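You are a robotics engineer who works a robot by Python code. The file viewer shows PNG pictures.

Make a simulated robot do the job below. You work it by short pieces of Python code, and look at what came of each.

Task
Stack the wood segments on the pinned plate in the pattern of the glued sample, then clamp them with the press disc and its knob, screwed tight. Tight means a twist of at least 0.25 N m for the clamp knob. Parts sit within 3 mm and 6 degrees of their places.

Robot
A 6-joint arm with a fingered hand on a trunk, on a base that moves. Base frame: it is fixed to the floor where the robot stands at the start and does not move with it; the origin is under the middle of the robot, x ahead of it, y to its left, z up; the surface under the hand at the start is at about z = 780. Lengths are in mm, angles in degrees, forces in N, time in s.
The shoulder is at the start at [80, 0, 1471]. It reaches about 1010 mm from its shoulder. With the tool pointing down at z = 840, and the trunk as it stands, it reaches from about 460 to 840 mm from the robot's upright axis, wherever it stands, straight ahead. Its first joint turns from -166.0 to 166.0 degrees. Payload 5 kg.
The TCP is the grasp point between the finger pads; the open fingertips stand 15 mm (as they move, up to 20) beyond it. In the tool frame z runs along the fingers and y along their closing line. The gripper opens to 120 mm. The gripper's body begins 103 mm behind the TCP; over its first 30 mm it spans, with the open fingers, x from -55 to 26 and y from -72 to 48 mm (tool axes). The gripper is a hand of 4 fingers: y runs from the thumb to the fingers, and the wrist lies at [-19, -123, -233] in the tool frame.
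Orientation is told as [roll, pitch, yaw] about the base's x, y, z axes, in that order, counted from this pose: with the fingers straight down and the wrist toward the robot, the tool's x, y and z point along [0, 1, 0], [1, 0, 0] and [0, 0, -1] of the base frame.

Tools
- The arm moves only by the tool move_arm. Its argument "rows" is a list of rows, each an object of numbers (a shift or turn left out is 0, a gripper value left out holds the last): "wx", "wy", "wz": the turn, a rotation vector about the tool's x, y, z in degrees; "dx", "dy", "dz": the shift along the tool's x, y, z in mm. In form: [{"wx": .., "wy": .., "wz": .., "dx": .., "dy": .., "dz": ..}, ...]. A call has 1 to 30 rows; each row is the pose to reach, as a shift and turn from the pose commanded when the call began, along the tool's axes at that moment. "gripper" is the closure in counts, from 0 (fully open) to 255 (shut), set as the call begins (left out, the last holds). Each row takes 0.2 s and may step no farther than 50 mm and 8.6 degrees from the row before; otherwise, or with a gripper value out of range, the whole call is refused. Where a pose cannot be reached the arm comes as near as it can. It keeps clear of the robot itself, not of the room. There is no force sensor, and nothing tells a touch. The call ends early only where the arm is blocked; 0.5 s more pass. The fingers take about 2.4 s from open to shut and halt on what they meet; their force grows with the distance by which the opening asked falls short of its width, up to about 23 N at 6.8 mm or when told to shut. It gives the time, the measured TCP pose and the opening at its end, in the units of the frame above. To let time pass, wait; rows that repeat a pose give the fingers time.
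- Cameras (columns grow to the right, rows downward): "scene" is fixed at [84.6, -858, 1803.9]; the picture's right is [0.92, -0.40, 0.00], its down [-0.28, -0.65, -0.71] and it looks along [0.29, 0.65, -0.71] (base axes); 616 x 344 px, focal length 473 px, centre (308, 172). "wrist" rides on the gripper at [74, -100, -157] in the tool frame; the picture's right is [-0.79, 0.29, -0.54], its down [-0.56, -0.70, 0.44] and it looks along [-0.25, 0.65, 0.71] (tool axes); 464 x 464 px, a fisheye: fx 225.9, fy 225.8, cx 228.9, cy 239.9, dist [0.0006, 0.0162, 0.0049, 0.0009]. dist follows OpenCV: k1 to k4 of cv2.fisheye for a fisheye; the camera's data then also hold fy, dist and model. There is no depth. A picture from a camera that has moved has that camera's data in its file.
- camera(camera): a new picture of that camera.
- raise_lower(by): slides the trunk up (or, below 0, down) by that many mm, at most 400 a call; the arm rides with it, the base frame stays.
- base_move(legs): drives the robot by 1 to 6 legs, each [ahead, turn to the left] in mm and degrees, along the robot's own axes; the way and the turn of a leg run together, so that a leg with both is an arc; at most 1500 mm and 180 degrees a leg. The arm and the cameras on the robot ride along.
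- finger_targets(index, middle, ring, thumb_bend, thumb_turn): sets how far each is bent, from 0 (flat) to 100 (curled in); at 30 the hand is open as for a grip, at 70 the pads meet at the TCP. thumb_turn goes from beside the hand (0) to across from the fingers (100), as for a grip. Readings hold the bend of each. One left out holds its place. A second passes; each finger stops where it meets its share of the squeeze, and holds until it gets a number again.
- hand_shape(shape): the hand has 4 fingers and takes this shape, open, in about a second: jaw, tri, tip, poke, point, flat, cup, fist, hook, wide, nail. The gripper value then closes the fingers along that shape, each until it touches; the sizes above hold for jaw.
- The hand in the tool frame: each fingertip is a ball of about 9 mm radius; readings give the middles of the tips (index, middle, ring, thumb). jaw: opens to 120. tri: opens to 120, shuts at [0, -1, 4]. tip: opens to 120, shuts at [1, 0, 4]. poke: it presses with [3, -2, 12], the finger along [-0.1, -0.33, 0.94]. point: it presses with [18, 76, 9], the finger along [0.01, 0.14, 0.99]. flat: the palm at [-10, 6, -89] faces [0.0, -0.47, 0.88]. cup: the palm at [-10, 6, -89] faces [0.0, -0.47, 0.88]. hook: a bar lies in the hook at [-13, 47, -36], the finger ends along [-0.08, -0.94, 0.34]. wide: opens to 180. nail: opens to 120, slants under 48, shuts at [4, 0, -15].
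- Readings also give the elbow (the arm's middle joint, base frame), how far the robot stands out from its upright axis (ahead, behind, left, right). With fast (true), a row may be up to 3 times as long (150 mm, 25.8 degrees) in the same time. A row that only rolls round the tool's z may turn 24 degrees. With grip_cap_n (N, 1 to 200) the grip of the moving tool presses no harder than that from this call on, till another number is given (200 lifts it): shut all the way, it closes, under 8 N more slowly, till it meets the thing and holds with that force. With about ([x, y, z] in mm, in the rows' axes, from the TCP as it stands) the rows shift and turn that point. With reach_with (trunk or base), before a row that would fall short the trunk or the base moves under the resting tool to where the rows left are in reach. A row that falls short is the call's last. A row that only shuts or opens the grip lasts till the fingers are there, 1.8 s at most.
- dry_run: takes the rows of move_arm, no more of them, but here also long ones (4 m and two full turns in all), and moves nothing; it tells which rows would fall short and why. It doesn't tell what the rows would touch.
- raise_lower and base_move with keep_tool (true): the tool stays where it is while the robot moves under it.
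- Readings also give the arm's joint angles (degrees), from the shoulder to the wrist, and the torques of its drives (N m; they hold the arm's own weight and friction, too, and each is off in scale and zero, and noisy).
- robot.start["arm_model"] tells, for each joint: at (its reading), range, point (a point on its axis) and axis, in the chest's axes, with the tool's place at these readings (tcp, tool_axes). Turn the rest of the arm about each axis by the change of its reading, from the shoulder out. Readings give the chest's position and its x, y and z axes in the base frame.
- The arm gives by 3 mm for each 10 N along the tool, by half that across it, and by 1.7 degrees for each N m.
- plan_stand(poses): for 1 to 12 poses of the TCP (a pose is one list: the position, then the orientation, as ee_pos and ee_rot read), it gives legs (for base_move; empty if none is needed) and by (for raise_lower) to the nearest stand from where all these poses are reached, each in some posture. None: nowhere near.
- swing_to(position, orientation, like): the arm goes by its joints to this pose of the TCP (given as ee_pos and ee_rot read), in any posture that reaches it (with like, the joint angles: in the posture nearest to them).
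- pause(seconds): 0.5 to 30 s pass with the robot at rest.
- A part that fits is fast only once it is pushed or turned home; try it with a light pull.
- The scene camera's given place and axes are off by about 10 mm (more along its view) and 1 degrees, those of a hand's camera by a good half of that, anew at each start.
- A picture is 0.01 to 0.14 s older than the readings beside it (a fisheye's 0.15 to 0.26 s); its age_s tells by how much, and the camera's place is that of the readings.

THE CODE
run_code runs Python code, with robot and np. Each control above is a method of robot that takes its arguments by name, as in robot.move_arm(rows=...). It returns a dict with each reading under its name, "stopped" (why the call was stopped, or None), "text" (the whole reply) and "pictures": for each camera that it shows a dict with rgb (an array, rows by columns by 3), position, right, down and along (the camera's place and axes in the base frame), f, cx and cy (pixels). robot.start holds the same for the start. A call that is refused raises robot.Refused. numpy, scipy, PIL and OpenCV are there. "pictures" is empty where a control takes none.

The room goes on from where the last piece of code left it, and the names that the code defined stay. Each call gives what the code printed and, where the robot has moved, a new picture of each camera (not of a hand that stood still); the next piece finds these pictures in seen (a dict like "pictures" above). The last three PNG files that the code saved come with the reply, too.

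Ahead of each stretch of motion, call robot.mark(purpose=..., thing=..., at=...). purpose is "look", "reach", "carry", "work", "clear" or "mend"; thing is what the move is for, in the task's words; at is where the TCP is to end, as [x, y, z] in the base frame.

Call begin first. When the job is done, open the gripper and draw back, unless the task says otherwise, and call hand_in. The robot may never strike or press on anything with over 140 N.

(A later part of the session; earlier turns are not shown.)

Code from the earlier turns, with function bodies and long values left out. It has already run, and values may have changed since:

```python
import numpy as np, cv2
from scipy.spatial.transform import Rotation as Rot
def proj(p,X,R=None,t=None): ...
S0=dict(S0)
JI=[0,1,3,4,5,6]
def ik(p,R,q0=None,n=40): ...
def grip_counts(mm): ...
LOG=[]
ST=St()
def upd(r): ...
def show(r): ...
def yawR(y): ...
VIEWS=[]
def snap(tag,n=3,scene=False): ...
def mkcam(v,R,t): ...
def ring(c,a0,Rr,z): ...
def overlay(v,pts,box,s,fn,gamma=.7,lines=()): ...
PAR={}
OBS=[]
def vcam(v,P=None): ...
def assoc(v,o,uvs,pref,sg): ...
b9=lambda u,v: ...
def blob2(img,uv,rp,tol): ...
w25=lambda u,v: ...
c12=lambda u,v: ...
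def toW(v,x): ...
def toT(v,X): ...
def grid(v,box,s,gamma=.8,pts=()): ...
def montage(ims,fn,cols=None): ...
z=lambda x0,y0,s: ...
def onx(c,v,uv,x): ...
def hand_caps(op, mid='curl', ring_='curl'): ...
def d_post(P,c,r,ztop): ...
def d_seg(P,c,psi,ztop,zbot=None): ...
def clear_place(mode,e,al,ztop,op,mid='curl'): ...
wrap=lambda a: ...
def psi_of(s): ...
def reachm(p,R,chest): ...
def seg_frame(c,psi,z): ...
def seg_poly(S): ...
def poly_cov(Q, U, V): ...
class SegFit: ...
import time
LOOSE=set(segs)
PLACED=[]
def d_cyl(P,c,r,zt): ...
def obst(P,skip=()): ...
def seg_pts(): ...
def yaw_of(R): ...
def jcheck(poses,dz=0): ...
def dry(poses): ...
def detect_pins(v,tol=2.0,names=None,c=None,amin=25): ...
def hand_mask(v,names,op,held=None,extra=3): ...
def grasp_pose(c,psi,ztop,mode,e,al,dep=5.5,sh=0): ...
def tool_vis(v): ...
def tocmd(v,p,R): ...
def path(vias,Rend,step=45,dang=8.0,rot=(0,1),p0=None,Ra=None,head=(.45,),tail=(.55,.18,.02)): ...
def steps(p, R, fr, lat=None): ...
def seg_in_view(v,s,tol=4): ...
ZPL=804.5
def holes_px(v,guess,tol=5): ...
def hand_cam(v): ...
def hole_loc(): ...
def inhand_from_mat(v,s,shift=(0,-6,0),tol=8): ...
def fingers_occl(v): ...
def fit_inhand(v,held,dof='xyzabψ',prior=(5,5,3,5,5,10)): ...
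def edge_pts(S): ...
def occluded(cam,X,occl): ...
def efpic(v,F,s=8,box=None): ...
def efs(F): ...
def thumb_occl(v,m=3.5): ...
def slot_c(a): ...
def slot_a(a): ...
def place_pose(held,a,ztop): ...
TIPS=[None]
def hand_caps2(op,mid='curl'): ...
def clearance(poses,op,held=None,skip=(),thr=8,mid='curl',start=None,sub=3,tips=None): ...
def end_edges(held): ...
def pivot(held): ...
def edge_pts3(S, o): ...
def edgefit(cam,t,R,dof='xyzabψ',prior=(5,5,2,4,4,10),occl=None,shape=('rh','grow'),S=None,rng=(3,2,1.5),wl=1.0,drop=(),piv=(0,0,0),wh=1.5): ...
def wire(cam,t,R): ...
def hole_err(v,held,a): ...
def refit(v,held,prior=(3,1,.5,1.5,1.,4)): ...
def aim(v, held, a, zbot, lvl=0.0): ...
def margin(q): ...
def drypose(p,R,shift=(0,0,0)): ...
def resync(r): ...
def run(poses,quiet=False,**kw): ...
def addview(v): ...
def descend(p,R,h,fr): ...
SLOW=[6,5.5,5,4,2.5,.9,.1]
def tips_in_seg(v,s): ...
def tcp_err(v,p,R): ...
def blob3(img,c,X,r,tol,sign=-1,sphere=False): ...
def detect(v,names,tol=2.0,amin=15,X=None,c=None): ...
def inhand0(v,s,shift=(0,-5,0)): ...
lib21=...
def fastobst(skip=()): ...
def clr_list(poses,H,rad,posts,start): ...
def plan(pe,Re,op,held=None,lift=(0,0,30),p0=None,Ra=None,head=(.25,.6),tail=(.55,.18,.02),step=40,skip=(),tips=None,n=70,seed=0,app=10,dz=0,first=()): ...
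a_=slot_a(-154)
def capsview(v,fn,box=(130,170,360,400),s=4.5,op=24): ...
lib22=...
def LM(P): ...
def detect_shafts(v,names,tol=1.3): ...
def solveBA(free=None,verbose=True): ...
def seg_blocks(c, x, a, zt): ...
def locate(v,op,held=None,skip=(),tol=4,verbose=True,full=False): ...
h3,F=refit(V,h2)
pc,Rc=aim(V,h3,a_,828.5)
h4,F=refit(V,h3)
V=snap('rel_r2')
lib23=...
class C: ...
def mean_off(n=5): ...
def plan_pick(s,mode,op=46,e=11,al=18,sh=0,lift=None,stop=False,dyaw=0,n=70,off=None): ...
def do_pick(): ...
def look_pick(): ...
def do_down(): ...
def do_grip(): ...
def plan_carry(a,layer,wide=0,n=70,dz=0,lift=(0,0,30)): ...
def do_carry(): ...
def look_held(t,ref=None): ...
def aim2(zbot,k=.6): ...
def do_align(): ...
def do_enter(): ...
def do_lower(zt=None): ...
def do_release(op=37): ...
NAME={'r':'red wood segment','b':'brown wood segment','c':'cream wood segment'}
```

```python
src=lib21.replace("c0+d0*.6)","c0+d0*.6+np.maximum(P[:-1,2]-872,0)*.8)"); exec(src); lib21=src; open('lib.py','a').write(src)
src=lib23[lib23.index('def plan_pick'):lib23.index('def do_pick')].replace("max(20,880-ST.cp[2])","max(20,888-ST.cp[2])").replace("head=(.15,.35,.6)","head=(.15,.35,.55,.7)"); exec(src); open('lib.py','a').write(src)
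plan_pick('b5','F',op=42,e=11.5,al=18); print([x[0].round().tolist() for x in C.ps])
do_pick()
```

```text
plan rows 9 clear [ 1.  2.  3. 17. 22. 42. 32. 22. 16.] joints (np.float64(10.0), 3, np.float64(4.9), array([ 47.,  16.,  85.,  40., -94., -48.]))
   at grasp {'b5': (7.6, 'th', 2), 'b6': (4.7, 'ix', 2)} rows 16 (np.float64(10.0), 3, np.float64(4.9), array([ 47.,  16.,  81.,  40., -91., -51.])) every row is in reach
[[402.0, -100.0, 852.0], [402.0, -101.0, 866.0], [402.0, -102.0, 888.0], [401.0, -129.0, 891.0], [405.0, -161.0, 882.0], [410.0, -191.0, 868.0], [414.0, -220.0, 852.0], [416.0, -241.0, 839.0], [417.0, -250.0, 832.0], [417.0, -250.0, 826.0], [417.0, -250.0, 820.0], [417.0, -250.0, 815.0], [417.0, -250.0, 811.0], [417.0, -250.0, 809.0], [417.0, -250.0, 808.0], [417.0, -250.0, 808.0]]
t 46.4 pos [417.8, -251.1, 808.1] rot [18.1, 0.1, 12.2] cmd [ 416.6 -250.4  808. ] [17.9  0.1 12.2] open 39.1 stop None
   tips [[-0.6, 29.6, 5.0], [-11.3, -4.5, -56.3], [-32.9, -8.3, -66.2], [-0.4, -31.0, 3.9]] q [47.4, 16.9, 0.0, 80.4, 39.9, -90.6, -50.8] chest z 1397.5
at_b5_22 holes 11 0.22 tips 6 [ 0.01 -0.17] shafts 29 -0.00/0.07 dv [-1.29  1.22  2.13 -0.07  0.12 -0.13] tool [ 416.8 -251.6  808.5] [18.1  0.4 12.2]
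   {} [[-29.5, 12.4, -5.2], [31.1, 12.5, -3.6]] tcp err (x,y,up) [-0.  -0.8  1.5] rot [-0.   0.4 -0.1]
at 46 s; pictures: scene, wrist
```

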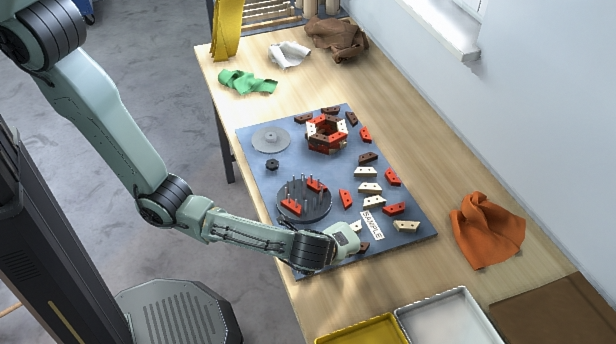

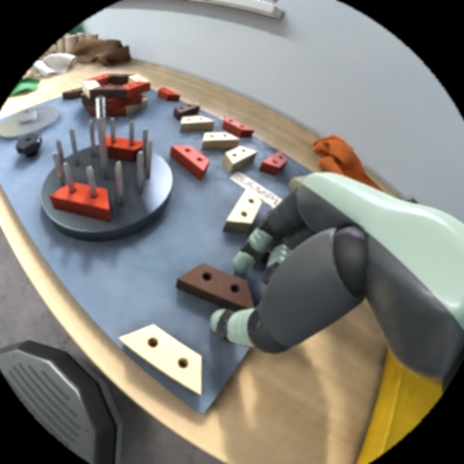

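```python
do_grip(); plan_carry(146,1,wide=1.5); print([x[0].round().tolist() for x in C.ps])
```

```text
t 47.1 pos [417.3, -251.1, 808.3] rot [18.0, 0.4, 12.3] cmd [ 416.6 -250.4  808. ] [17.9  0.1 12.2] open 23.6 stop None
   tips [[1.3, 20.6, 4.9], [-11.3, -4.5, -56.3], [-32.9, -8.3, -66.2], [1.2, -26.3, 3.7]] q [47.4, 16.8, 0.0, 80.5, 39.8, -90.7, -50.7] chest z 1397.5
grip_b5_23 holes 11 0.29 tips 6 [-0.15 -0.16] shafts 29 -0.04/0.10 dv [-2.56  1.12  1.19 -0.11  0.12 -0.11] tool [ 416.3 -251.8  808.4] [18.1  0.5 12.2]
   hole dist 25.33 turn -0.3 in hand [12.7  0.   4. ] 
    planar d [-0.13  0.39  0.    0.    0.    0.01] ex {'rh': 0.14, 'grow': -0.22} res {0: -0.13, 1: -0.13, 2: 0.15, 3: 0.33, 4: -0.06, 5: 0.08, 6: 0.19} rms 0.17 n 124 
    free d [-0.11  0.06 -0.11  1.28  0.83 -0.57] ex {'rh': 0.13, 'grow': -0.26} res {0: -0.05, 1: -0.14, 2: 0.13, 3: 0.16, 4: -0.08, 5: 0.07, 6: -0.01} rms 0.12 n 124
   plan rows 12 clear [11. 23. 38. 51. 36. 27. 27. 22. 14.  9.  5.  5.] joints (np.float64(4.3), 11, np.float64(12.4), array([ 13., -14., 128.,   1., -74.,  27.]))
   every row is in reach
   down [(870, {'rod': (4.0, 'ix', 0)}), (846, {'rod': (4.0, 'ix', 0), 'pins': (4.0, 'ring', 0)}), (822.5, {'plate': (4.8, 'ix', 0), 'rod': (4.0, 'ix', 0), 'pins': (-9.6, 'mid', 0), 'placed': (3.9, 'ix', 0)})]
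[[417.0, -250.0, 818.0], [417.0, -250.0, 839.0], [404.0, -233.0, 861.0], [393.0, -208.0, 876.0], [386.0, -180.0, 890.0], [381.0, -150.0, 900.0], [380.0, -119.0, 903.0], [383.0, -87.0, 897.0], [387.0, -67.0, 889.0], [390.0, -57.0, 884.0], [391.0, -53.0, 881.0], [392.0, -52.0, 881.0]]
at 47 s; pictures: scene, wrist, a.png
```

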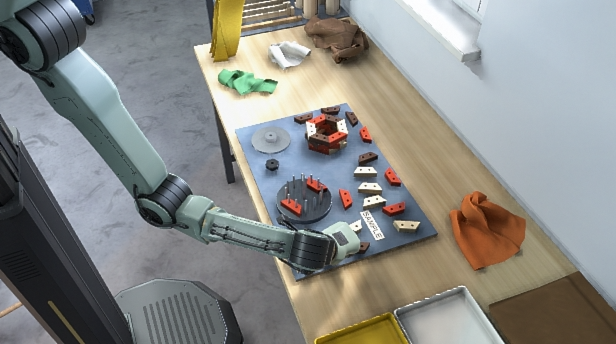

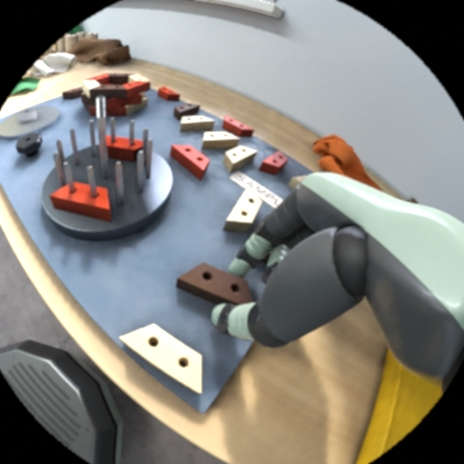

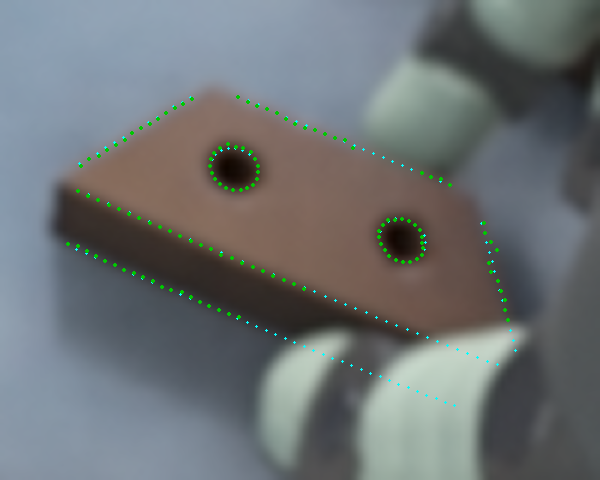

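```python
LOOSE.add('b5')
r=robot.pause(seconds=0.5); upd(r); show(r); print(r['bend'])
s='b5'; C.V=snap('grip_%s_%d'%(s,len(VIEWS))); locate(C.V,24,skip=(s,)); C.held,F=inhand0(C.V,s,(0,-2,0)); efpic(C.V,F,6).save('a.png')
```

```text
t 47.9 pos [417.5, -250.8, 808.0] rot [18.1, 0.2, 12.2] cmd [ 416.6 -250.4  808. ] [17.9  0.1 12.2] open 16.5 stop None
   tips [[1.9, 15.3, 5.1], [-10.8, -4.2, -58.6], [-33.0, -7.2, -68.3], [-0.3, -21.1, 4.1]] q [47.4, 16.8, 0.0, 80.4, 39.9, -90.6, -50.7] chest z 1397.5
[64.0, 95.0, 97.0, 63.0, 100.0]
grip_b5_24 holes 11 0.25 tips 6 [-0.01 -0.16] shafts 31 0.00/0.12 dv [-1.64  0.51  0.64 -0.07  0.13 -0.1 ] tool [ 416.5 -251.6  808.4] [18.1  0.5 12.2]
   hole dist 25.45 turn -0.0 in hand [12.8 -1.1  4.1] 
    planar d [-0.22  0.29  0.    0.    0.    0.1 ] ex {'rh': 0.04, 'grow': -0.21} res {0: -0.08, 1: -0.3, 2: 0.1, 3: 0.28, 4: 0.08, 5: -0.01, 6: 0.34} rms 0.22 n 123 
    free d [-0.04  0.05  0.03  2.25  1.07 -1.06] ex {'rh': 0.02, 'grow': -0.26} res {0: 0.03, 1: -0.16, 2: 0.09, 3: 0.07, 4: 0.04, 5: 0.0, 6: 0.03} rms 0.13 n 123
at 48 s; pictures: scene, wrist, a.png
```

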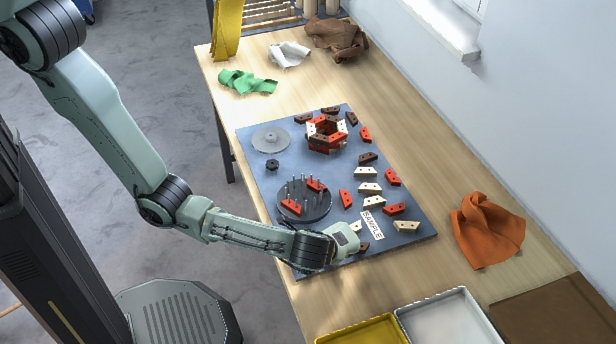

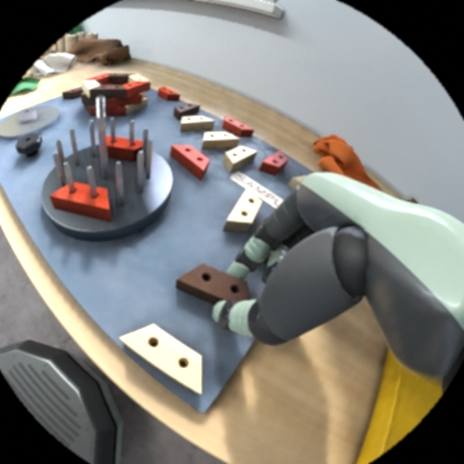

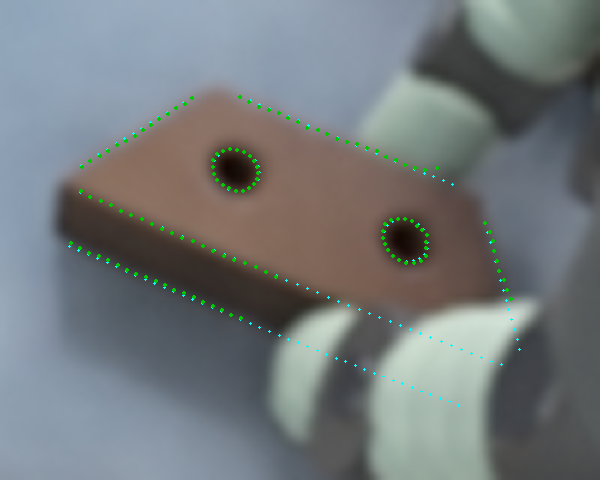

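```python
lib24=r'''
def fullBA(verbose=True):
    keep=list(OBS); OBS[:]=[x for x in keep if x[0] is S0 or x[0]['tag'].split('_')[0] not in('grip','pp2','in','dn') or x[0] is VIEWS[-1]]
    tags={'v_'+x[0]['tag'] for x in OBS if x[0] is not S0}
    solveBA([k for k in PAR if k[:2]!='v_' or k in tags],verbose); OBS[:]=keep
def do_grip():
    s=C.s; t0=ST.r['time_s']; r=run([(ST.cp,ST.cR)],gripper=255,grip_cap_n=14)
    if r['time_s']-t0<1.25: r=robot.pause(seconds=0.5); upd(r); show(r)
    C.V=snap('grip_%s_%d'%(s,len(VIEWS))); locate(C.V,24,skip=(s,)); C.held,F=inhand0(C.V,s,(0,-2,0)); C.im=efpic(C.V,F,6); C.im.save('a.png')
'''
open('lib.py','a').write(lib24); exec(lib24)
t0=time.time(); fullBA(); print(time.time()-t0); locate(C.V,24); C.held,F=inhand0(C.V,'b5',(0,-2,0))
plan_carry(146,1,wide=1.0); do_carry()
```

```text
cost 175.8 1422
sc [ 8.21  0.19 -3.46 -0.74  0.52 -0.9 ] +- [2.91 2.13 2.46 0.09 0.1  0.13]
he [-3.02 -0.91 11.32 -0.53  0.02  0.11] +- [0.63 0.55 0.72 0.07 0.09 0.1 ]
g [808.3  844.34  25.37] +- [0.72 0.68 0.04]
samp [609.67 137.83 116.07] +- [0.57 0.47 0.13]
pl [439.15 -67.87  10.84 856.64 808.   900.73] +- [0.57 0.62 0.13 0.69 1.95 0.81]
knob [408.3   92.43 814.86] +- [0.63 0.71 0.75]
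hub [449.75 209.81 814.56] +- [0.72 0.87 0.81]
6.566582441329956
grip_b5_24 holes 11 0.08 tips 6 [-0.03 -0.1 ] shafts 32 -0.00/0.12 dv [-1.42  0.16  0.18 -0.04  0.09 -0.05] tool [ 416.7 -252.   808. ] [18.1  0.5 12.3]
   hole dist 25.42 turn 0.3 in hand [12.7 -1.2  3.8] 
    planar d [-0.22  0.3   0.    0.    0.    0.09] ex {'rh': 0.04, 'grow': -0.21} res {0: -0.08, 1: -0.28, 2: 0.09, 3: 0.29, 4: 0.08, 5: -0.02, 6: 0.37} rms 0.21 n 123 
    free d [-0.06  0.07  0.01  2.33  1.16 -1.09] ex {'rh': 0.02, 'grow': -0.27} res {0: 0.03, 1: -0.15, 2: 0.07, 3: 0.07, 4: 0.03, 5: 0.0, 6: 0.04} rms 0.12 n 124
   plan rows 12 clear [14. 26. 43. 49. 31. 27. 33. 24. 15.  8.  6.  5.] joints (np.float64(4.3), 11, np.float64(12.7), array([ 12., -14., 128.,   0., -74.,  28.]))
   every row is in reach
   down [(870, {'rod': (4.8, 'ix', 0)}), (846, {'rod': (4.8, 'ix', 0), 'pins': (3.8, 'ring', 0)}), (822.5, {'plate': (4.4, 'th', 0), 'rod': (4.8, 'ix', 0), 'pins': (-9.3, 'mid', 0), 'placed': (2.4, 'ix', 0)})]
t 50.5 pos [393.3, -52.7, 882.6] rot [17.9, 0.3, -34.0] cmd [392.9 -52.3 880.5] [ 17.9   0.2 -34.3] open 17.0 stop None
   tips [[1.9, 15.3, 5.1], [-11.5, -2.8, -68.9], [-33.6, -4.8, -77.7], [-0.3, -21.1, 4.1]] q [12.8, -13.8, 0.0, 128.2, 0.8, -74.1, 27.3] chest z 1397.5
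pp_b5_25 holes 28 0.14 tips 3 [0.47 0.15] shafts 9 0.25/0.25 dv [-0.72 -1.1   1.56 -0.09  0.07  0.03] tool [392.6 -53.7 883.7] [ 17.9   0.4 -34. ]
    d [-0.75 -0.4   0.03  0.59 -0.07  1.31] ex {'rh': 0.11, 'grow': -0.08} res {0: 0.08, 1: -0.29, 2: -0.02, 3: 0.06, 4: -0.06, 5: 0.09, 6: 0.05} rms 0.12 n 123
   hole err (radial,along) [[0.25, 0.99], [-0.49, 0.97]] world [-0.45 -0.88] bottom z [865.7 866.1] rot [0.8 0.1 1.7] act-cmd [-0.3 -1.4  3.1]
at 50 s; pictures: scene, wrist
```

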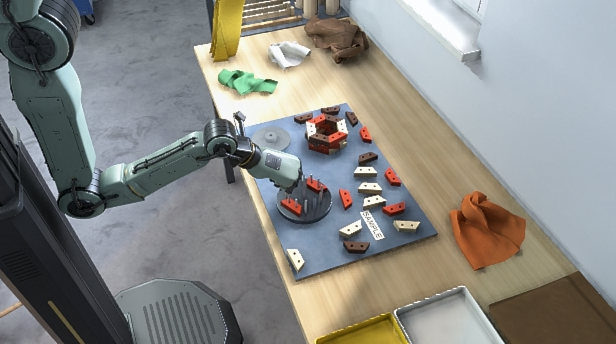

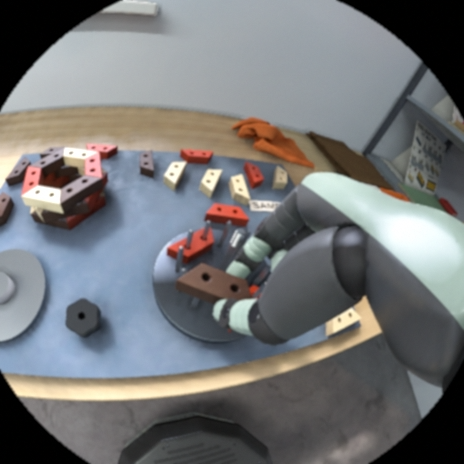

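```python
fullBA(False); locate(C.V,24); C.offs=[C.V['cp']-tool_vis(C.V)[0]]; hole_err(C.V,C.h,C.a); print(PAR['pl'].round(2))
C.a=slot_a(C.a); do_align()
```

```text
pp_b5_25 holes 28 0.12 tips 3 [0.52 0.19] shafts 10 0.18/0.18 dv [-0.61 -0.94  1.41 -0.07  0.06  0.04] tool [392.7 -53.6 883.5] [ 17.9   0.4 -34. ]
   hole err (radial,along) [[0.21, 0.89], [-0.54, 0.88]] world [-0.36 -0.82] bottom z [865.6 865.9] rot [0.8 0.1 1.7] act-cmd [-0.2 -1.3  3. ]
[439.16 -67.76  10.81 856.6  807.92 900.72]
   corr [ 0.   1.1 -6.2]
pp2_b5_26 holes 29 0.14 tips 4 [0.42 0.13] shafts 12 0.21/0.30 dv [ 0.85  1.42  0.66 -0.03  0.05  0.07] tool [392.3 -51.4 873.9] [ 17.9   0.4 -35.7]
    d [-0.89 -0.1  -0.03  1.03  0.33  0.3 ] ex {'rh': 0.06, 'grow': -0.07} res {0: 0.04, 1: -0.26, 2: -0.08, 3: 0.07, 4: -0.11, 5: 0.06, 6: 0.27} rms 0.14 n 122
   hole err (radial,along) [[0.3, -0.33], [0.77, -0.34]] world [-0.25  0.57] bottom z [855.8 856.3] rot [ 1.2  0.4 -1.1] act-cmd [-0.5 -0.1 -0.3]
at 51 s; pictures: scene, wrist
```

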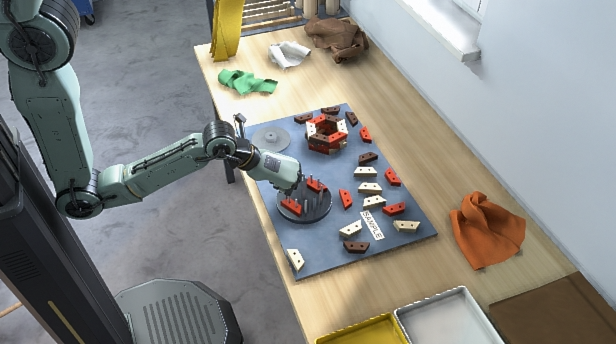

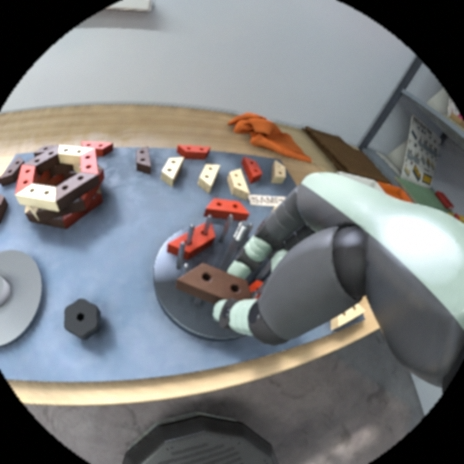

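```python
def aim2(zbot,k=.6,zlim=False):
    pc,Rc=aim(C.V,C.h,C.a,zbot)
    if len(C.offs)>1: pc[:2]+=(1-k)*(C.offs[-2]-C.offs[-1])[:2]
    if zlim: pc[2]+=max(0,min(mean_off(8)[0][2],0)-C.offs[-1][2])*.8
    return pc,Rc
def do_align():
    pc,Rc=aim2(860,zlim=True); print('   corr',(pc-ST.cp).round(1)); run(steps(pc,Rc,[2,1.5,.1],lat=2),quiet=True); look_held('pp2')
pc,Rc=aim2(846,k=.8); print((pc-ST.cp).round(1)); run(steps(pc,Rc,[1.2,2,2.5,2.7,1.5,.1],lat=1),quiet=True); look_held('in',C.h); efpic(C.V,C.F,6).save('b.png')
```

```text
[  0.4  -0.5 -10. ]
in_b5_27 holes 28 0.14 tips 4 [ 0.37 -0.01] shafts 9 0.19/0.19 dv [0.64 0.84 1.56 0.06 0.09 0.07] tool [393.3 -52.9 863.7] [ 17.9   0.4 -34.7]
    d [ 0.01  0.07 -0.01  0.03  0.07  0.08] ex {'rh': 0.07, 'grow': -0.09} res {0: 0.05, 1: -0.1, 2: -0.06, 3: 0.01, 4: -0.1, 5: 0.12, 6: 0.19} rms 0.14 n 123
   hole err (radial,along) [[-0.88, 0.43], [-0.9, 0.42]] world [ 0.5  -0.85] bottom z [845.5 846. ] rot [1.2 0.5 0.1] act-cmd [ 0.1 -1.2 -0.6]
at 53 s; pictures: scene, wrist, b.png
```

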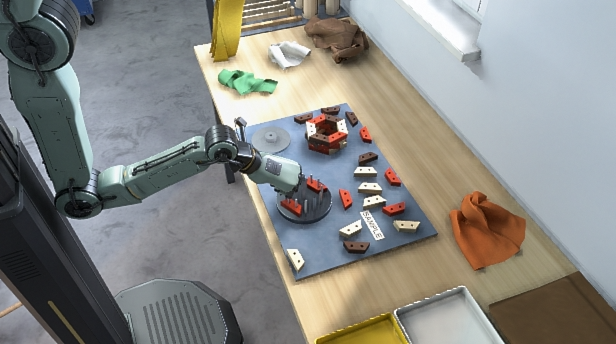

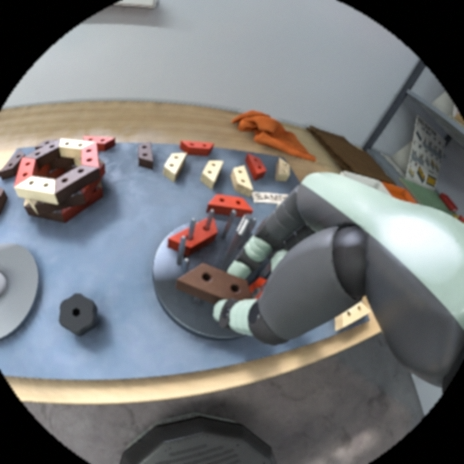

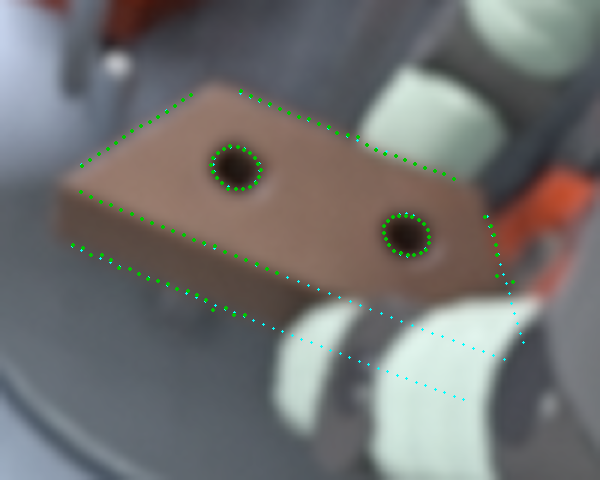

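```python
do_lower(845); do_release(42)
```

```text
dn_b5_28 holes 24 0.12 tips 6 [0.32 0.1 ] shafts 9 0.31/0.31 dv [0.57 0.42 1.36 0.08 0.08 0.07] tool [393.4 -52.4 844.9] [ 17.9   0.4 -34.7]
   hole err (radial,along) [[-0.65, -0.03], [-0.66, -0.03]] world [ 0.56 -0.34] bottom z [826.7 827.2] rot [1.2 0.5 0. ] act-cmd [ 0.3 -1.  -0.6]
t 55.6 pos [394.4, -51.6, 844.0] rot [17.9, 0.2, -34.8] cmd [393.1 -51.4 845.5] [ 17.9   0.2 -35. ] open 42.0 stop None
   tips [[-0.2, 29.6, 4.2], [-12.2, -5.0, -56.7], [-33.1, -7.3, -65.8], [0.7, -31.0, 1.7]] q [12.1, -15.2, 0.0, 122.9, -0.2, -67.3, 28.7] chest z 1397.5
rel_b5_29 holes 23 0.14 tips 7 [0.23 0.16] shafts 9 0.25/0.25 dv [0.73 0.85 0.71 0.04 0.09 0.06] tool [393.9 -51.5 844.3] [ 17.9   0.4 -34.7]
at 56 s; pictures: scene, wrist, b.png, c.png
```

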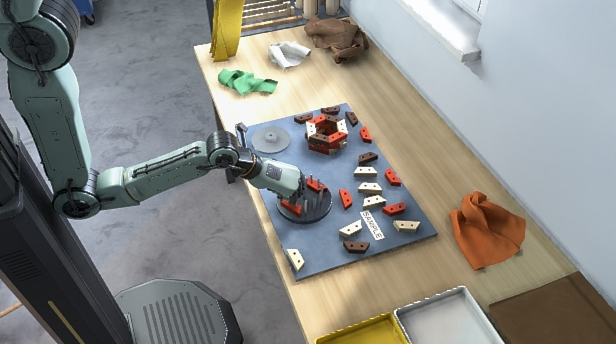

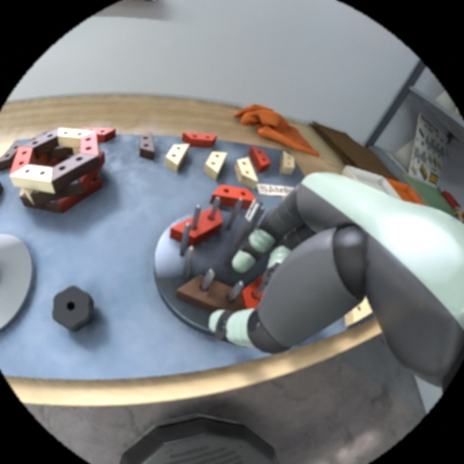

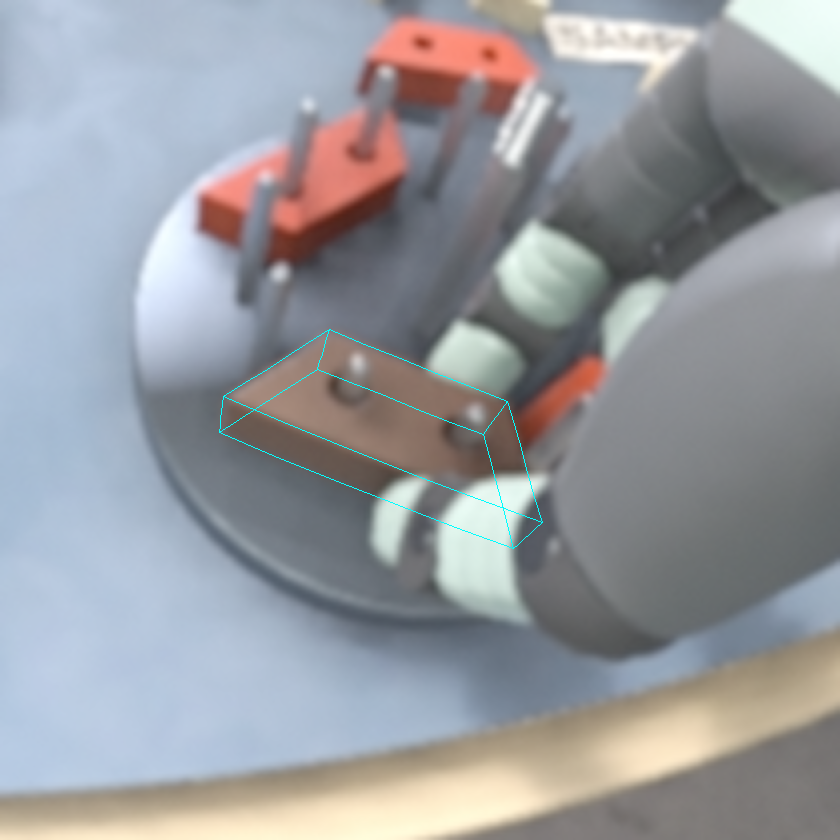

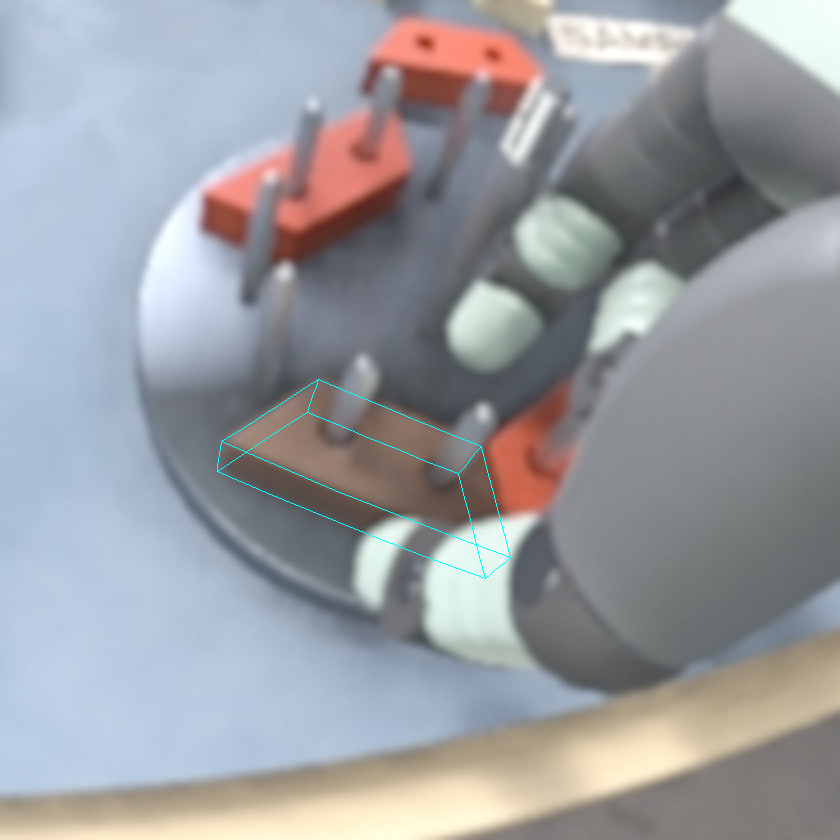

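```python
zs=PAR['g'][0]
def scan(s,mode,ops=(42,38,36),shs=(-3,-1.5,0,1.5,3),e=11,al=18,dyaw=0):
    for op in ops:
        out=[]
        for sh in shs:
            p,R=grasp_pose(PAR[s],psi_of(s)+dyaw,PAR['g'][0],mode,e,al,sh=sh); cl=clearance([(p+[0,0,h],R) for h in(16,8,0)],op,thr=9,skip=('mat',))
            out.append('%s:%s'%(sh,' '.join('%s=%.1f'%(k,x[0]) for k,x in cl.items())))
        print(s,op,' | '.join(out))
scan('c3','T'); scan('b4','T'); scan('c6','F',ops=(42,))
```

```text
c3 42 -3:c2=1.8 c3=6.3 | -1.5:c2=3.1 c3=7.8 | 0:c3=7.5 c2=4.4 | 1.5:c3=6.0 c2=5.7 | 3:c3=4.5 c2=7.0
c3 38 -3:c3=4.2 c2=3.2 | -1.5:c3=5.7 c2=4.5 | 0:c3=5.5 c2=5.7 | 1.5:c3=4.0 c2=7.0 | 3:c3=2.6 c2=8.3
c3 36 -3:c3=3.3 c2=3.9 | -1.5:c3=4.8 c2=5.2 | 0:c3=4.5 c2=6.4 | 1.5:c3=3.0 c2=7.7 | 3:c3=1.5 c2=8.9
b4 42 -3:b4=6.2 c1=0.1 | -1.5:c1=-0.7 b4=7.7 | 0:c1=-1.5 b4=7.5 | 1.5:c1=-2.6 b4=6.0 | 3:b4=4.5 c1=-3.7
b4 38 -3:b4=4.2 c1=1.1 | -1.5:b4=5.8 c1=0.1 | 0:b4=5.5 c1=-0.8 | 1.5:b4=4.1 c1=-1.5 | 3:b4=2.6 c1=-2.6
b4 36 -3:b4=3.2 c1=1.6 | -1.5:b4=4.8 c1=0.6 | 0:b4=4.5 c1=-0.3 | 1.5:b4=3.0 c1=-1.2 | 3:b4=1.5 c1=-2.0
c6 42 -3:c6=6.3 | -1.5:c6=7.7 | 0:c6=7.5 | 1.5:c6=6.0 | 3:c6=4.6
at 56 s; pictures: none, as the robot has not moved
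```

```python
for e,al,dy in((7,18,0),(6,22,0),(7,18,6),(5,24,0),(7,18,-6)):
    print(e,al,dy); scan('b4','T',ops=(38,),shs=(-2,-1,0),e=e,al=al,dyaw=dy)
    p,R=grasp_pose(slot_c(-34),-34+dy,823,'T',e,al); print('     place',clearance([(p+[0,0,h],R) for h in(60,40,20,0)],24,thr=9,skip=('mat','plate')),clearance([(p+[0,0,h],R) for h in(60,40,20,0)],42,thr=9,skip=('mat','plate')))
plan_pick('c3','T',op=42,e=10,al=18,sh=.7); print([x[0].round().tolist() for x in C.ps])
```

```text
7 18 0
b4 38 -2:b4=5.2 c1=1.8 | -1:b4=6.2 c1=1.1 | 0:b4=5.5 c1=0.4
     place {'rod': (3.1, 'th', 3), 'pins': (0.3, 'mid', 3)} {'rod': (0.1, 'th', 3), 'pins': (0.3, 'mid', 3)}
6 22 0
b4 38 -2:b4=5.2 c1=1.6 | -1:b4=6.2 c1=1.0 | 0:b4=5.5 c1=0.3
     place {'rod': (3.6, 'th', 3), 'pins': (-0.0, 'mid', 3)} {'rod': (0.3, 'th', 0), 'pins': (-0.0, 'mid', 3)}
7 18 6
b4 38 -2:b4=5.8 c1=2.5 | -1:b4=5.7 c1=1.8 | 0:b4=4.7 c1=1.2
     place {'rod': (7.1, 'th', 3), 'pins': (3.8, 'mid', 3)} {'rod': (4.3, 'th', 3), 'pins': (3.8, 'mid', 3)}
5 24 0
b4 38 -2:b4=5.3 c1=1.5 | -1:b4=6.2 c1=1.0 | 0:b4=5.6 c1=0.4
     place {'rod': (3.4, 'th', 1), 'pins': (-0.0, 'mid', 3)} {'rod': (-0.0, 'th', 3), 'pins': (-0.0, 'mid', 3)}
7 18 -6
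b4 38 -2:b4=4.4 c1=1.4 | -1:b4=5.4 c1=0.7 | 0:b4=6.1 c1=0.0
     place {'rod': (-0.7, 'th', 3), 'pins': (-3.2, 'mid', 3)} {'rod': (-4.4, 'th', 3), 'pins': (-3.2, 'mid', 3)}
   plan rows 13 clear [ 3.  5.  8. 12. 26. 25. 28. 28. 31. 49. 34. 22. 15.] joints (np.float64(2.2), 0, np.float64(10.5), array([  2.,  23.,  74., -39., -85., 100.]))
   at grasp {'c3': (6.9, 'th', 2), 'c2': (4.6, 'th', 2)} rows 20 (np.float64(2.2), 0, np.float64(10.5), array([  2.,  24.,  70., -39., -82., 103.])) every row is in reach
[[392.0, -53.0, 851.0], [391.0, -54.0, 863.0], [391.0, -54.0, 882.0], [397.0, -70.0, 893.0], [410.0, -99.0, 896.0], [426.0, -127.0, 898.0], [449.0, -150.0, 899.0], [480.0, -158.0, 893.0], [510.0, -162.0, 883.0], [540.0, -162.0, 871.0], [570.0, -159.0, 853.0], [588.0, -155.0, 838.0], [597.0, -153.0, 831.0], [597.0, -153.0, 825.0], [597.0, -153.0, 819.0], [597.0, -153.0, 814.0], [597.0, -153.0, 810.0], [597.0, -153.0, 808.0], [597.0, -153.0, 807.0], [597.0, -153.0, 807.0]]
at 56 s; pictures: scene, wrist
```

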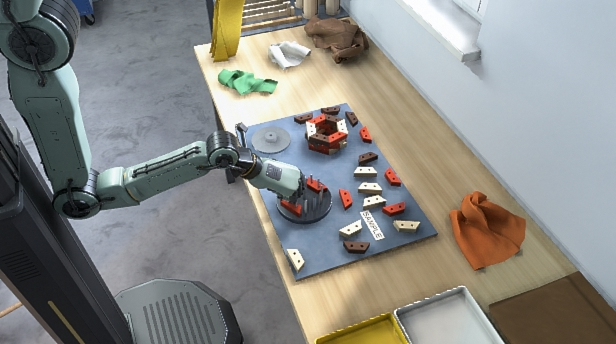

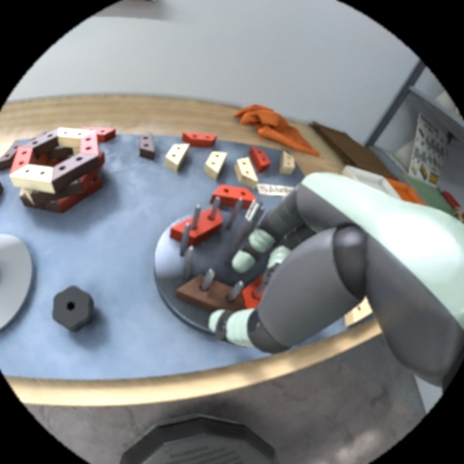

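```python
plan_pick('c3','T',op=42,e=10,al=18,sh=.7,stop=True); do_pick(); do_down()
```

```text
plan rows 15 clear [ 3.  5.  8. 12. 25. 22. 21. 22. 26. 43. 29. 20. 17. 15. 15.] joints (np.float64(2.2), 0, np.float64(10.5), array([  2.,  23.,  74., -39., -85., 100.]))
   at grasp {'c3': (6.9, 'th', 2), 'c2': (4.6, 'th', 2)} rows 15 (np.float64(2.2), 0, np.float64(10.5), array([  2.,  23.,  74., -39., -85., 100.])) every row is in reach
t 58.7 pos [597.9, -152.2, 829.2] rot [17.9, -0.2, -97.0] cmd [ 597.3 -152.8  830.6] [ 18.   -0.2 -97.2] open 42.4 stop None
   tips [[-0.4, 31.2, 5.2], [-11.8, -5.2, -56.7], [-32.5, -8.5, -65.2], [0.7, -31.0, 1.7]] q [1.9, 23.8, 0.0, 73.4, -38.8, -84.5, 100.5] chest z 1397.5
at_c3_30 holes 6 0.31 tips 4 [-0.21 -0.05] shafts 4 0.07/0.09 dv [-0.3   1.   -1.54  0.27 -0.28 -0.07] tool [ 596.5 -154.2  828.3] [ 18.2   0.1 -97. ]
   {} [[33.3, -11.5, 14.9], [-28.9, -11.4, 18.7]] tcp err (x,y,up) [-0.8  0.7 21.6] rot [ 0.1 -0.2 -0.1]
t 60.5 pos [600.0, -151.6, 808.2] rot [17.9, -0.1, -97.0] cmd [ 598.2 -152.2  809. ] [ 17.9  -0.3 -97.1] open 42.4 stop None
   tips [[-0.4, 31.2, 5.2], [-11.8, -5.2, -56.7], [-32.5, -8.5, -65.2], [0.7, -31.0, 1.7]] q [1.9, 24.1, 0.0, 69.3, -39.0, -81.5, 102.9] chest z 1397.5
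at_c3_31 holes 3 0.32 tips 2 [-0.34 -1.27] shafts 0 0.00/0.00 dv [ 0.79  1.2   1.89  0.13 -0.56  0.02] tool [ 600.9 -152.1  809.4] [ 18.5   0.  -97. ]
   {} [[30.8, -7.3, -3.9], [-31.4, -7.2, -0.2]] tcp err (x,y,up) [ 3.4 -1.8  2.7] rot [-0.1 -0.5 -0.1]
at 61 s; pictures: scene, wrist
```

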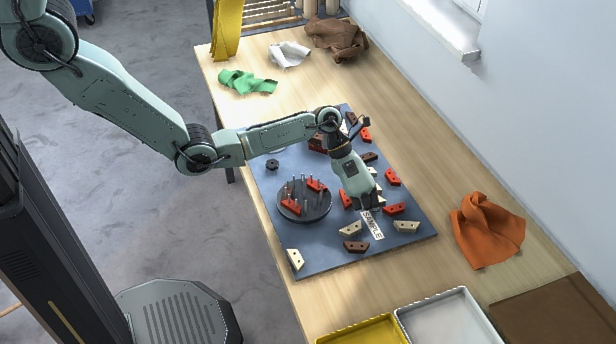

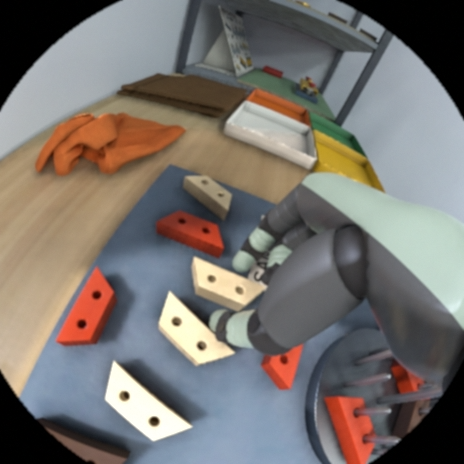

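```python
lib25=r'''
def hand_occl(v,op,held=None):
    TIPS[0]=v['tips']; H,rad,nm=hand_caps2(op); TIPS[0]=None; rad=rad+np.where(nm=='th',6,3)
    if held is not None:
        Q=held[0]+seg_pts()@held[1].T; Q2=held[0]+(seg_pts()*[1,1,0])@held[1].T; H=np.r_[H,Q,Q2]; rad=np.r_[rad,np.full(2*len(Q),4.)]
    pv,Rv=tool_vis(v); return pv+H@Rv.T,rad
def detect_segs(v,loose,op,held,rng=(3,2,1.5)):
    c=vcam(v); o={}; X=LM(PAR); occ=hand_occl(v,op,held)
    for s in loose:
        t,R=seg_frame(PAR[s],psi_of(s),PAR['g'][0]); d=t-c['position']; L=np.linalg.norm(d); uv=proj(c,np.array([X[s+'a'],X[s+'b']]))
        if L>265 or -d[2]/L<.55 or uv.min()<14 or uv.max()>449 or np.hypot(*(uv-232).T).max()>245: continue
        vis=~occluded(c,np.array([X[s+'a'],X[s+'b']]),occ)
        if not vis.any(): continue
        F=edgefit(c,t,R,'xyzψ',prior=(9,9,3,1,1,9),occl=occ,rng=rng,wh=1.0)
        if F['rms']>.3 or F['n']<45: continue
        hp=F['hp']
        for j,k in enumerate('ab'):
            i=np.argmin(np.linalg.norm(hp-uv[j],axis=1))
            if vis[j] and np.linalg.norm(hp[i]-uv[j])<6: o[s+k]=(hp[i],.25)
    return o
'''
src=lib22[lib22.index('def locate'):].replace("if it<2: o0_=detect(v,names,tol=tl)","if it<2:\n            o0_=detect_segs(v,loose|(set(skip) if held is None and op>30 else set()),op,held,(4,2.5,1.5) if it==0 else (2,1.5)); o0_.update(detect(v,[k for k in names if k not in o0_],tol=tl))")
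lib25+=src; open('lib.py','a').write(lib25); exec(lib25)
for v in VIEWS[-2:]: o=locate(v,42,skip=('c3',)); print(sorted(k for k in o if len(k)<5))
fullBA(False)
for v in VIEWS[-2:]: locate(v,42,skip=('c3',)); print(tips_in_seg(v,'c3'),tcp_err(v,C.p,C.R))
v=C.V; c=vcam(v)
overlay(v,[],(40,150,340,450),3.5,'a.png',lines=sum([wire(c,*seg_frame(PAR[s],psi_of(s),PAR['g'][0])) for s in('c1','c2','c3','c4','r4','r6','r5')],[]))
```

```text
at_c3_30 holes 12 0.41 tips 4 [-0.02 -0.36] shafts 3 0.31/0.31 dv [ 0.18  1.45 -1.7   0.08  0.03  0.07] tool [ 597.  -153.8  828.1] [ 17.9  -0.1 -96.9]
['c1a', 'c1b', 'c2a', 'c2b', 'c3a', 'c3b', 'c4a', 'c4b', 'pt0', 'pt1', 'pt10', 'pt11', 'r4a', 'r4b', 'r6a', 'r6b']
at_c3_31 holes 12 0.40 tips 2 [-0.1  -0.99] shafts 0 0.00/0.00 dv [ 0.78  1.14  0.95  0.07 -0.05  0.12] tool [ 600.9 -152.2  808.4] [ 18.   -0.1 -96.9]
['c1a', 'c1b', 'c2a', 'c2b', 'c3a', 'c3b', 'c4a', 'c4b', 'pt0', 'pt11', 'r4a', 'r4b', 'r6a', 'r6b']
at_c3_30 holes 12 0.14 tips 4 [ 0.01 -0.27] shafts 5 0.13/0.19 dv [-0.21  0.96 -1.63 -0.02  0.02  0.05] tool [ 596.6 -154.2  828.2] [ 17.9  -0.2 -96.9]
[[33.1, -11.3, 14.9], [-29.1, -11.6, 18.4]] tcp err (x,y,up) [-0.7  0.8 21.5] rot [-0.2  0.1  0. ]
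at_c3_31 holes 12 0.12 tips 2 [-0.08 -0.38] shafts 1 0.18/0.18 dv [ 0.44  0.5   0.98  0.09 -0.16  0.19] tool [ 600.6 -152.8  808.4] [ 18.1  -0.1 -96.9]
[[31.2, -7.4, -4.9], [-31.1, -7.8, -1.3]] tcp err (x,y,up) [ 3.1 -1.1  1.8] rot [-0.1 -0.1  0. ]
at 61 s; pictures: a.png
```

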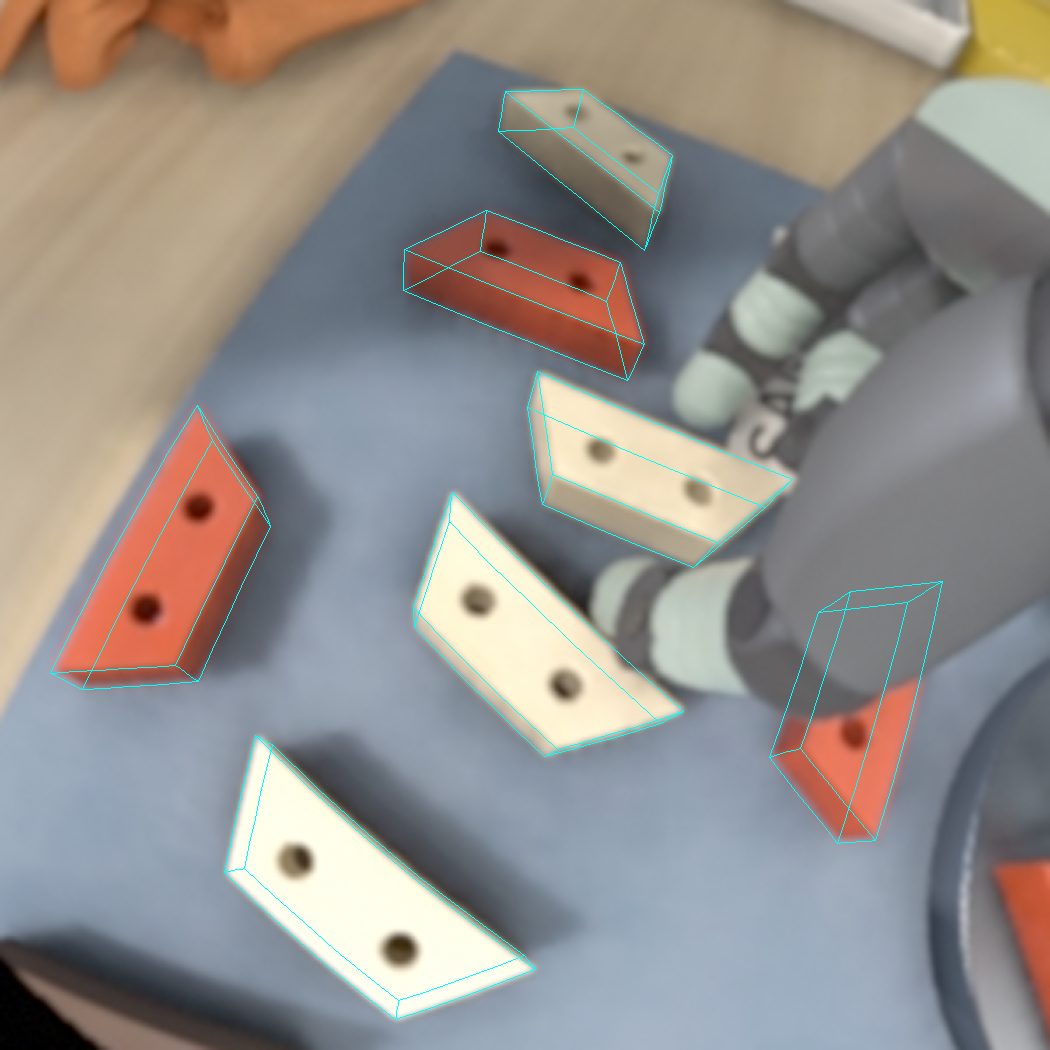

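```python
prev=None
for v in VIEWS[2:]:
    if 'v_'+v['tag'] not in PAR: continue
    L=[l for l in LOG if np.allclose(l['ee_pos'],v['tp'])][-1]; ch=np.array(L['chest position']); Rc=np.array(L['chest axes']).T; qr=np.array(L['joint angles'])[JI]
    pv,Rv=tool_vis(v); qa=ik(Rc.T@(pv-ch),Rc.T@Rv,qr)[0]; qc=ik(Rc.T@(v['cp']-ch),Rc.T@v['cR'],qr)[0]
    print('%-12s'%v['tag'],'act-cmd',(pv-v['cp']).round(1),'dq',(qa-qc).round(2),'last move',(qc-prev).round(1) if prev is not None else '','act-read',(qa-qr).round(1)); prev=qc
```

```text
pre_r3       act-cmd [0.4 2.1 0.3] dq [-0.13  0.04 -0.14  0.23  0.04  0.21] last move  act-read [ 0.1  0.1 -0.1 -0.1 -0.1  0.1]
at_r3        act-cmd [1.  1.5 3.1] dq [-0.16  0.14  0.25  0.08 -0.42  0.5 ] last move [ 0.1  1.7 -9.4 -0.3  5.6 -5.6] act-read [ 0.1  0.   0.3 -0.  -0.6  0.3]
at_r3b       act-cmd [0.9 0.7 0.7] dq [-0.12  0.05  0.05 -0.01  0.03  0.12] last move [ 0.  -0.   0.1  0.  -0.   0. ] act-read [ 0.1  0.  -0.  -0.  -0.2 -0.1]
pre_r3b      act-cmd [0.6 0.  0.6] dq [-0.11  0.35 -0.21 -0.25 -0.48  0.22] last move [ -6.  -17.8  29.2  -3.5  13.1  34.3] act-read [ 0.2  0.1 -0.   0.1 -0.2 -0. ]
at_r3c       act-cmd [0.7 0.1 1.1] dq [-0.04  0.18 -0.01 -0.09 -0.28  0.23] last move [ 0.   0.1 -4.3  1.   3.8 -2.8] act-read [ 0.2  0.   0.   0.1 -0.2 -0. ]
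grip_r3      act-cmd [ 0.  -0.5  1.3] dq [-0.04  0.2   0.12 -0.36 -0.54  0.44] last move [-0.2  0.1 -0.3 -0.   0.3  0. ] act-read [-0.   0.1 -0.2 -0.  -0.  -0. ]
pp_r3        act-cmd [0.3 1.5 0.5] dq [-0.25  0.02  0.1  -0.1  -0.07  0.19] last move [ 13.3  -2.3  15.6   2.6 -23.5  -7.8] act-read [-0.   0.1 -0.1  0.1  0.  -0.1]
pp2_r3       act-cmd [-0.7  1.2  0. ] dq [-0.2  -0.07  0.15 -0.17 -0.12  0.09] last move [ 0.6 -0.7  0.1 -0.2  1.3  0.6] act-read [-0.1  0.  -0.1 -0.   0.   0.1]
in_r3        act-cmd [-0.1  0.6 -0.2] dq [-0.15  0.06 -0.05 -0.12 -0.13 -0.11] last move [-0.1  0.  -2.  -0.1  1.6 -1.1] act-read [-0.   0.2 -0.2 -0.   0.1 -0.1]
dn_r3        act-cmd [0.8 0.9 0.3] dq [-0.24  0.1  -0.01 -0.13 -0.04 -0.01] last move [-0.1  0.1 -7.   0.1  5.4 -4.4] act-read [ 0.   0.1 -0.1 -0.   0.1 -0.1]
rel_r3       act-cmd [-0.3  0.7 -0.2] dq [-0.19  0.04  0.02 -0.22 -0.14  0.02] last move [ 0.  0. -0. -0. -0. -0.] act-read [-0.   0.  -0.1 -0.   0.  -0.1]
pre_r2       act-cmd [ 1.  -8.8 32.7] dq [ 4.15  0.57  5.14  6.26 -6.17 -9.84] last move [-31.3 -20.7  21.3 -41.   33.5  83.1] act-read [ 0.3  0.1 -0.   0.6 -0.3 -0.7]
pre_r2b      act-cmd [ 1.3 -0.9 -1. ] dq [ 0.25  0.23 -0.4   0.35  0.04 -0.4 ] last move [  3.2  16.1   3.4   4.8 -19.6  -7.3] act-read [ 0.1  0.1 -0.1  0.1 -0.1 -0.1]
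at_r2        act-cmd [ 0.5 -1.  -0.6] dq [ 0.37  0.3  -0.26  0.64 -0.37 -0.98] last move [-3.1 -2.6 -7.  -4.8  9.8  7. ] act-read [ 0.1  0.1 -0.   0.1 -0.2 -0.1]
grip_r2      act-cmd [ 0.6 -1.  -0.6] dq [ 0.41  0.33 -0.28  0.72 -0.43 -1.07] last move [ 0. -0.  0.  0. -0. -0.] act-read [ 0.1  0.1 -0.   0.2 -0.2 -0.2]
pp_r2        act-cmd [ 0.1 -0.6 -0.6] dq [ 0.09  0.08 -0.26  0.13 -0.   -0.32] last move [ 35.7  11.6  -0.9  42.  -40.5 -70.4] act-read [-0.  -0.1  0.3 -0.1 -0.1  0.1]
pp2_r2       act-cmd [ 1.2 -2.1 -0.3] dq [ 0.23  0.28 -0.5   0.23  0.03 -0.36] last move [-0.1 -0.5 -0.1 -0.1  0.4 -0.4] act-read [ 0.1  0.   0.  -0.  -0.1 -0.1]
in_r2        act-cmd [ 1.  -1.  -1.4] dq [ 0.12  0.08 -0.41  0.12  0.28 -0.23] last move [-0.2 -0.6 -1.3 -0.3  1.5 -1.3] act-read [-0.1 -0.1  0.1 -0.1 -0.1 -0. ]
dn_r2        act-cmd [ 0.8 -0.9 -1.3] dq [ 0.13  0.11 -0.44  0.16  0.23 -0.21] last move [ 0.1 -0.5 -2.4 -0.3  2.1 -1.9] act-read [-0.  -0.1  0.1 -0.  -0.1 -0. ]
rel_r2       act-cmd [ 0.2 -1.2 -1.4] dq [ 0.19  0.02 -0.32  0.12  0.21 -0.28] last move [ 0.  0. -0. -0.  0. -0.] act-read [ 0.  -0.1  0.2 -0.1 -0.1 -0. ]
at_b5_22     act-cmd [-0.  -1.7  0.3] dq [ 0.07  0.33 -0.37 -0.14 -0.22  0.08] last move [ 13.7  10.4 -20.4  -0.6   7.4  -6.2] act-read [ 0.1 -0.3  0.5 -0.1 -0.3  0.1]
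grip_b5_23   act-cmd [-0.3 -1.4  0.4] dq [ 0.02  0.26 -0.22 -0.25 -0.26  0.19] last move [-0.  0. -0. -0.  0. -0.] act-read [ 0.1 -0.2  0.5 -0.1 -0.2  0.1]
grip_b5_24   act-cmd [ 0.1 -1.6 -0. ] dq [ 0.01  0.36 -0.45 -0.22 -0.2   0.08] last move [ 0.  0. -0. -0.  0. -0.] act-read [ 0.1 -0.1  0.4 -0.2 -0.3  0. ]
pp_b5_25     act-cmd [-0.3 -1.5  3.1] dq [ 0.52  0.3   0.37  0.58 -0.85 -0.82] last move [-35.  -30.5  47.  -39.6  17.   78.6] act-read [ 0.2 -0.1  0.4  0.2 -0.4 -0.3]
pp2_b5_26    act-cmd [-0.5 -0.1 -0.3] dq [ 0.28  0.07 -0.03  0.45 -0.22 -0.57] last move [-1.2 -0.5 -0.7 -2.   1.2  2.8] act-read [-0.1 -0.1  0.2 -0.  -0.2  0.1]
in_b5_27     act-cmd [ 0.1 -1.2 -0.6] dq [ 0.44  0.2  -0.16  0.54 -0.26 -0.71] last move [ 0.7 -0.2 -1.5  1.2  1.8 -1.7] act-read [ 0.1 -0.1  0.2  0.1 -0.2 -0.2]
dn_b5_28     act-cmd [ 0.3 -1.  -0.6] dq [ 0.38  0.23 -0.19  0.49 -0.27 -0.66] last move [-0.1 -0.7 -2.7 -0.1  3.4  0.1] act-read [ 0.1 -0.   0.2  0.2 -0.3 -0.2]
rel_b5_29    act-cmd [ 0.7 -0.3 -1.1] dq [ 0.19  0.21 -0.28  0.33 -0.1  -0.46] last move [ 0. -0.  0.  0.  0. -0.] act-read [ 0.  -0.1  0.1  0.1 -0.1 -0.1]
at_c3_30     act-cmd [-0.7 -1.4 -2.4] dq [ 0.21 -0.15 -0.12  0.12  0.44 -0.31] last move [-10.1  39.  -49.2 -38.4 -17.5  71.4] act-read [ 0.2 -0.5  0.5  0.1  0.1 -0.3]
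at_c3_31     act-cmd [ 2.4 -0.6 -0.5] dq [ 0.18  0.15 -0.3   0.27  0.57 -0.05] last move [-0.1  0.3 -4.1 -0.4  2.8  2.3] act-read [ 0.  -0.2  0.4  0.   0.1 -0.2]
at 61 s; pictures: none, as the robot has not moved
```

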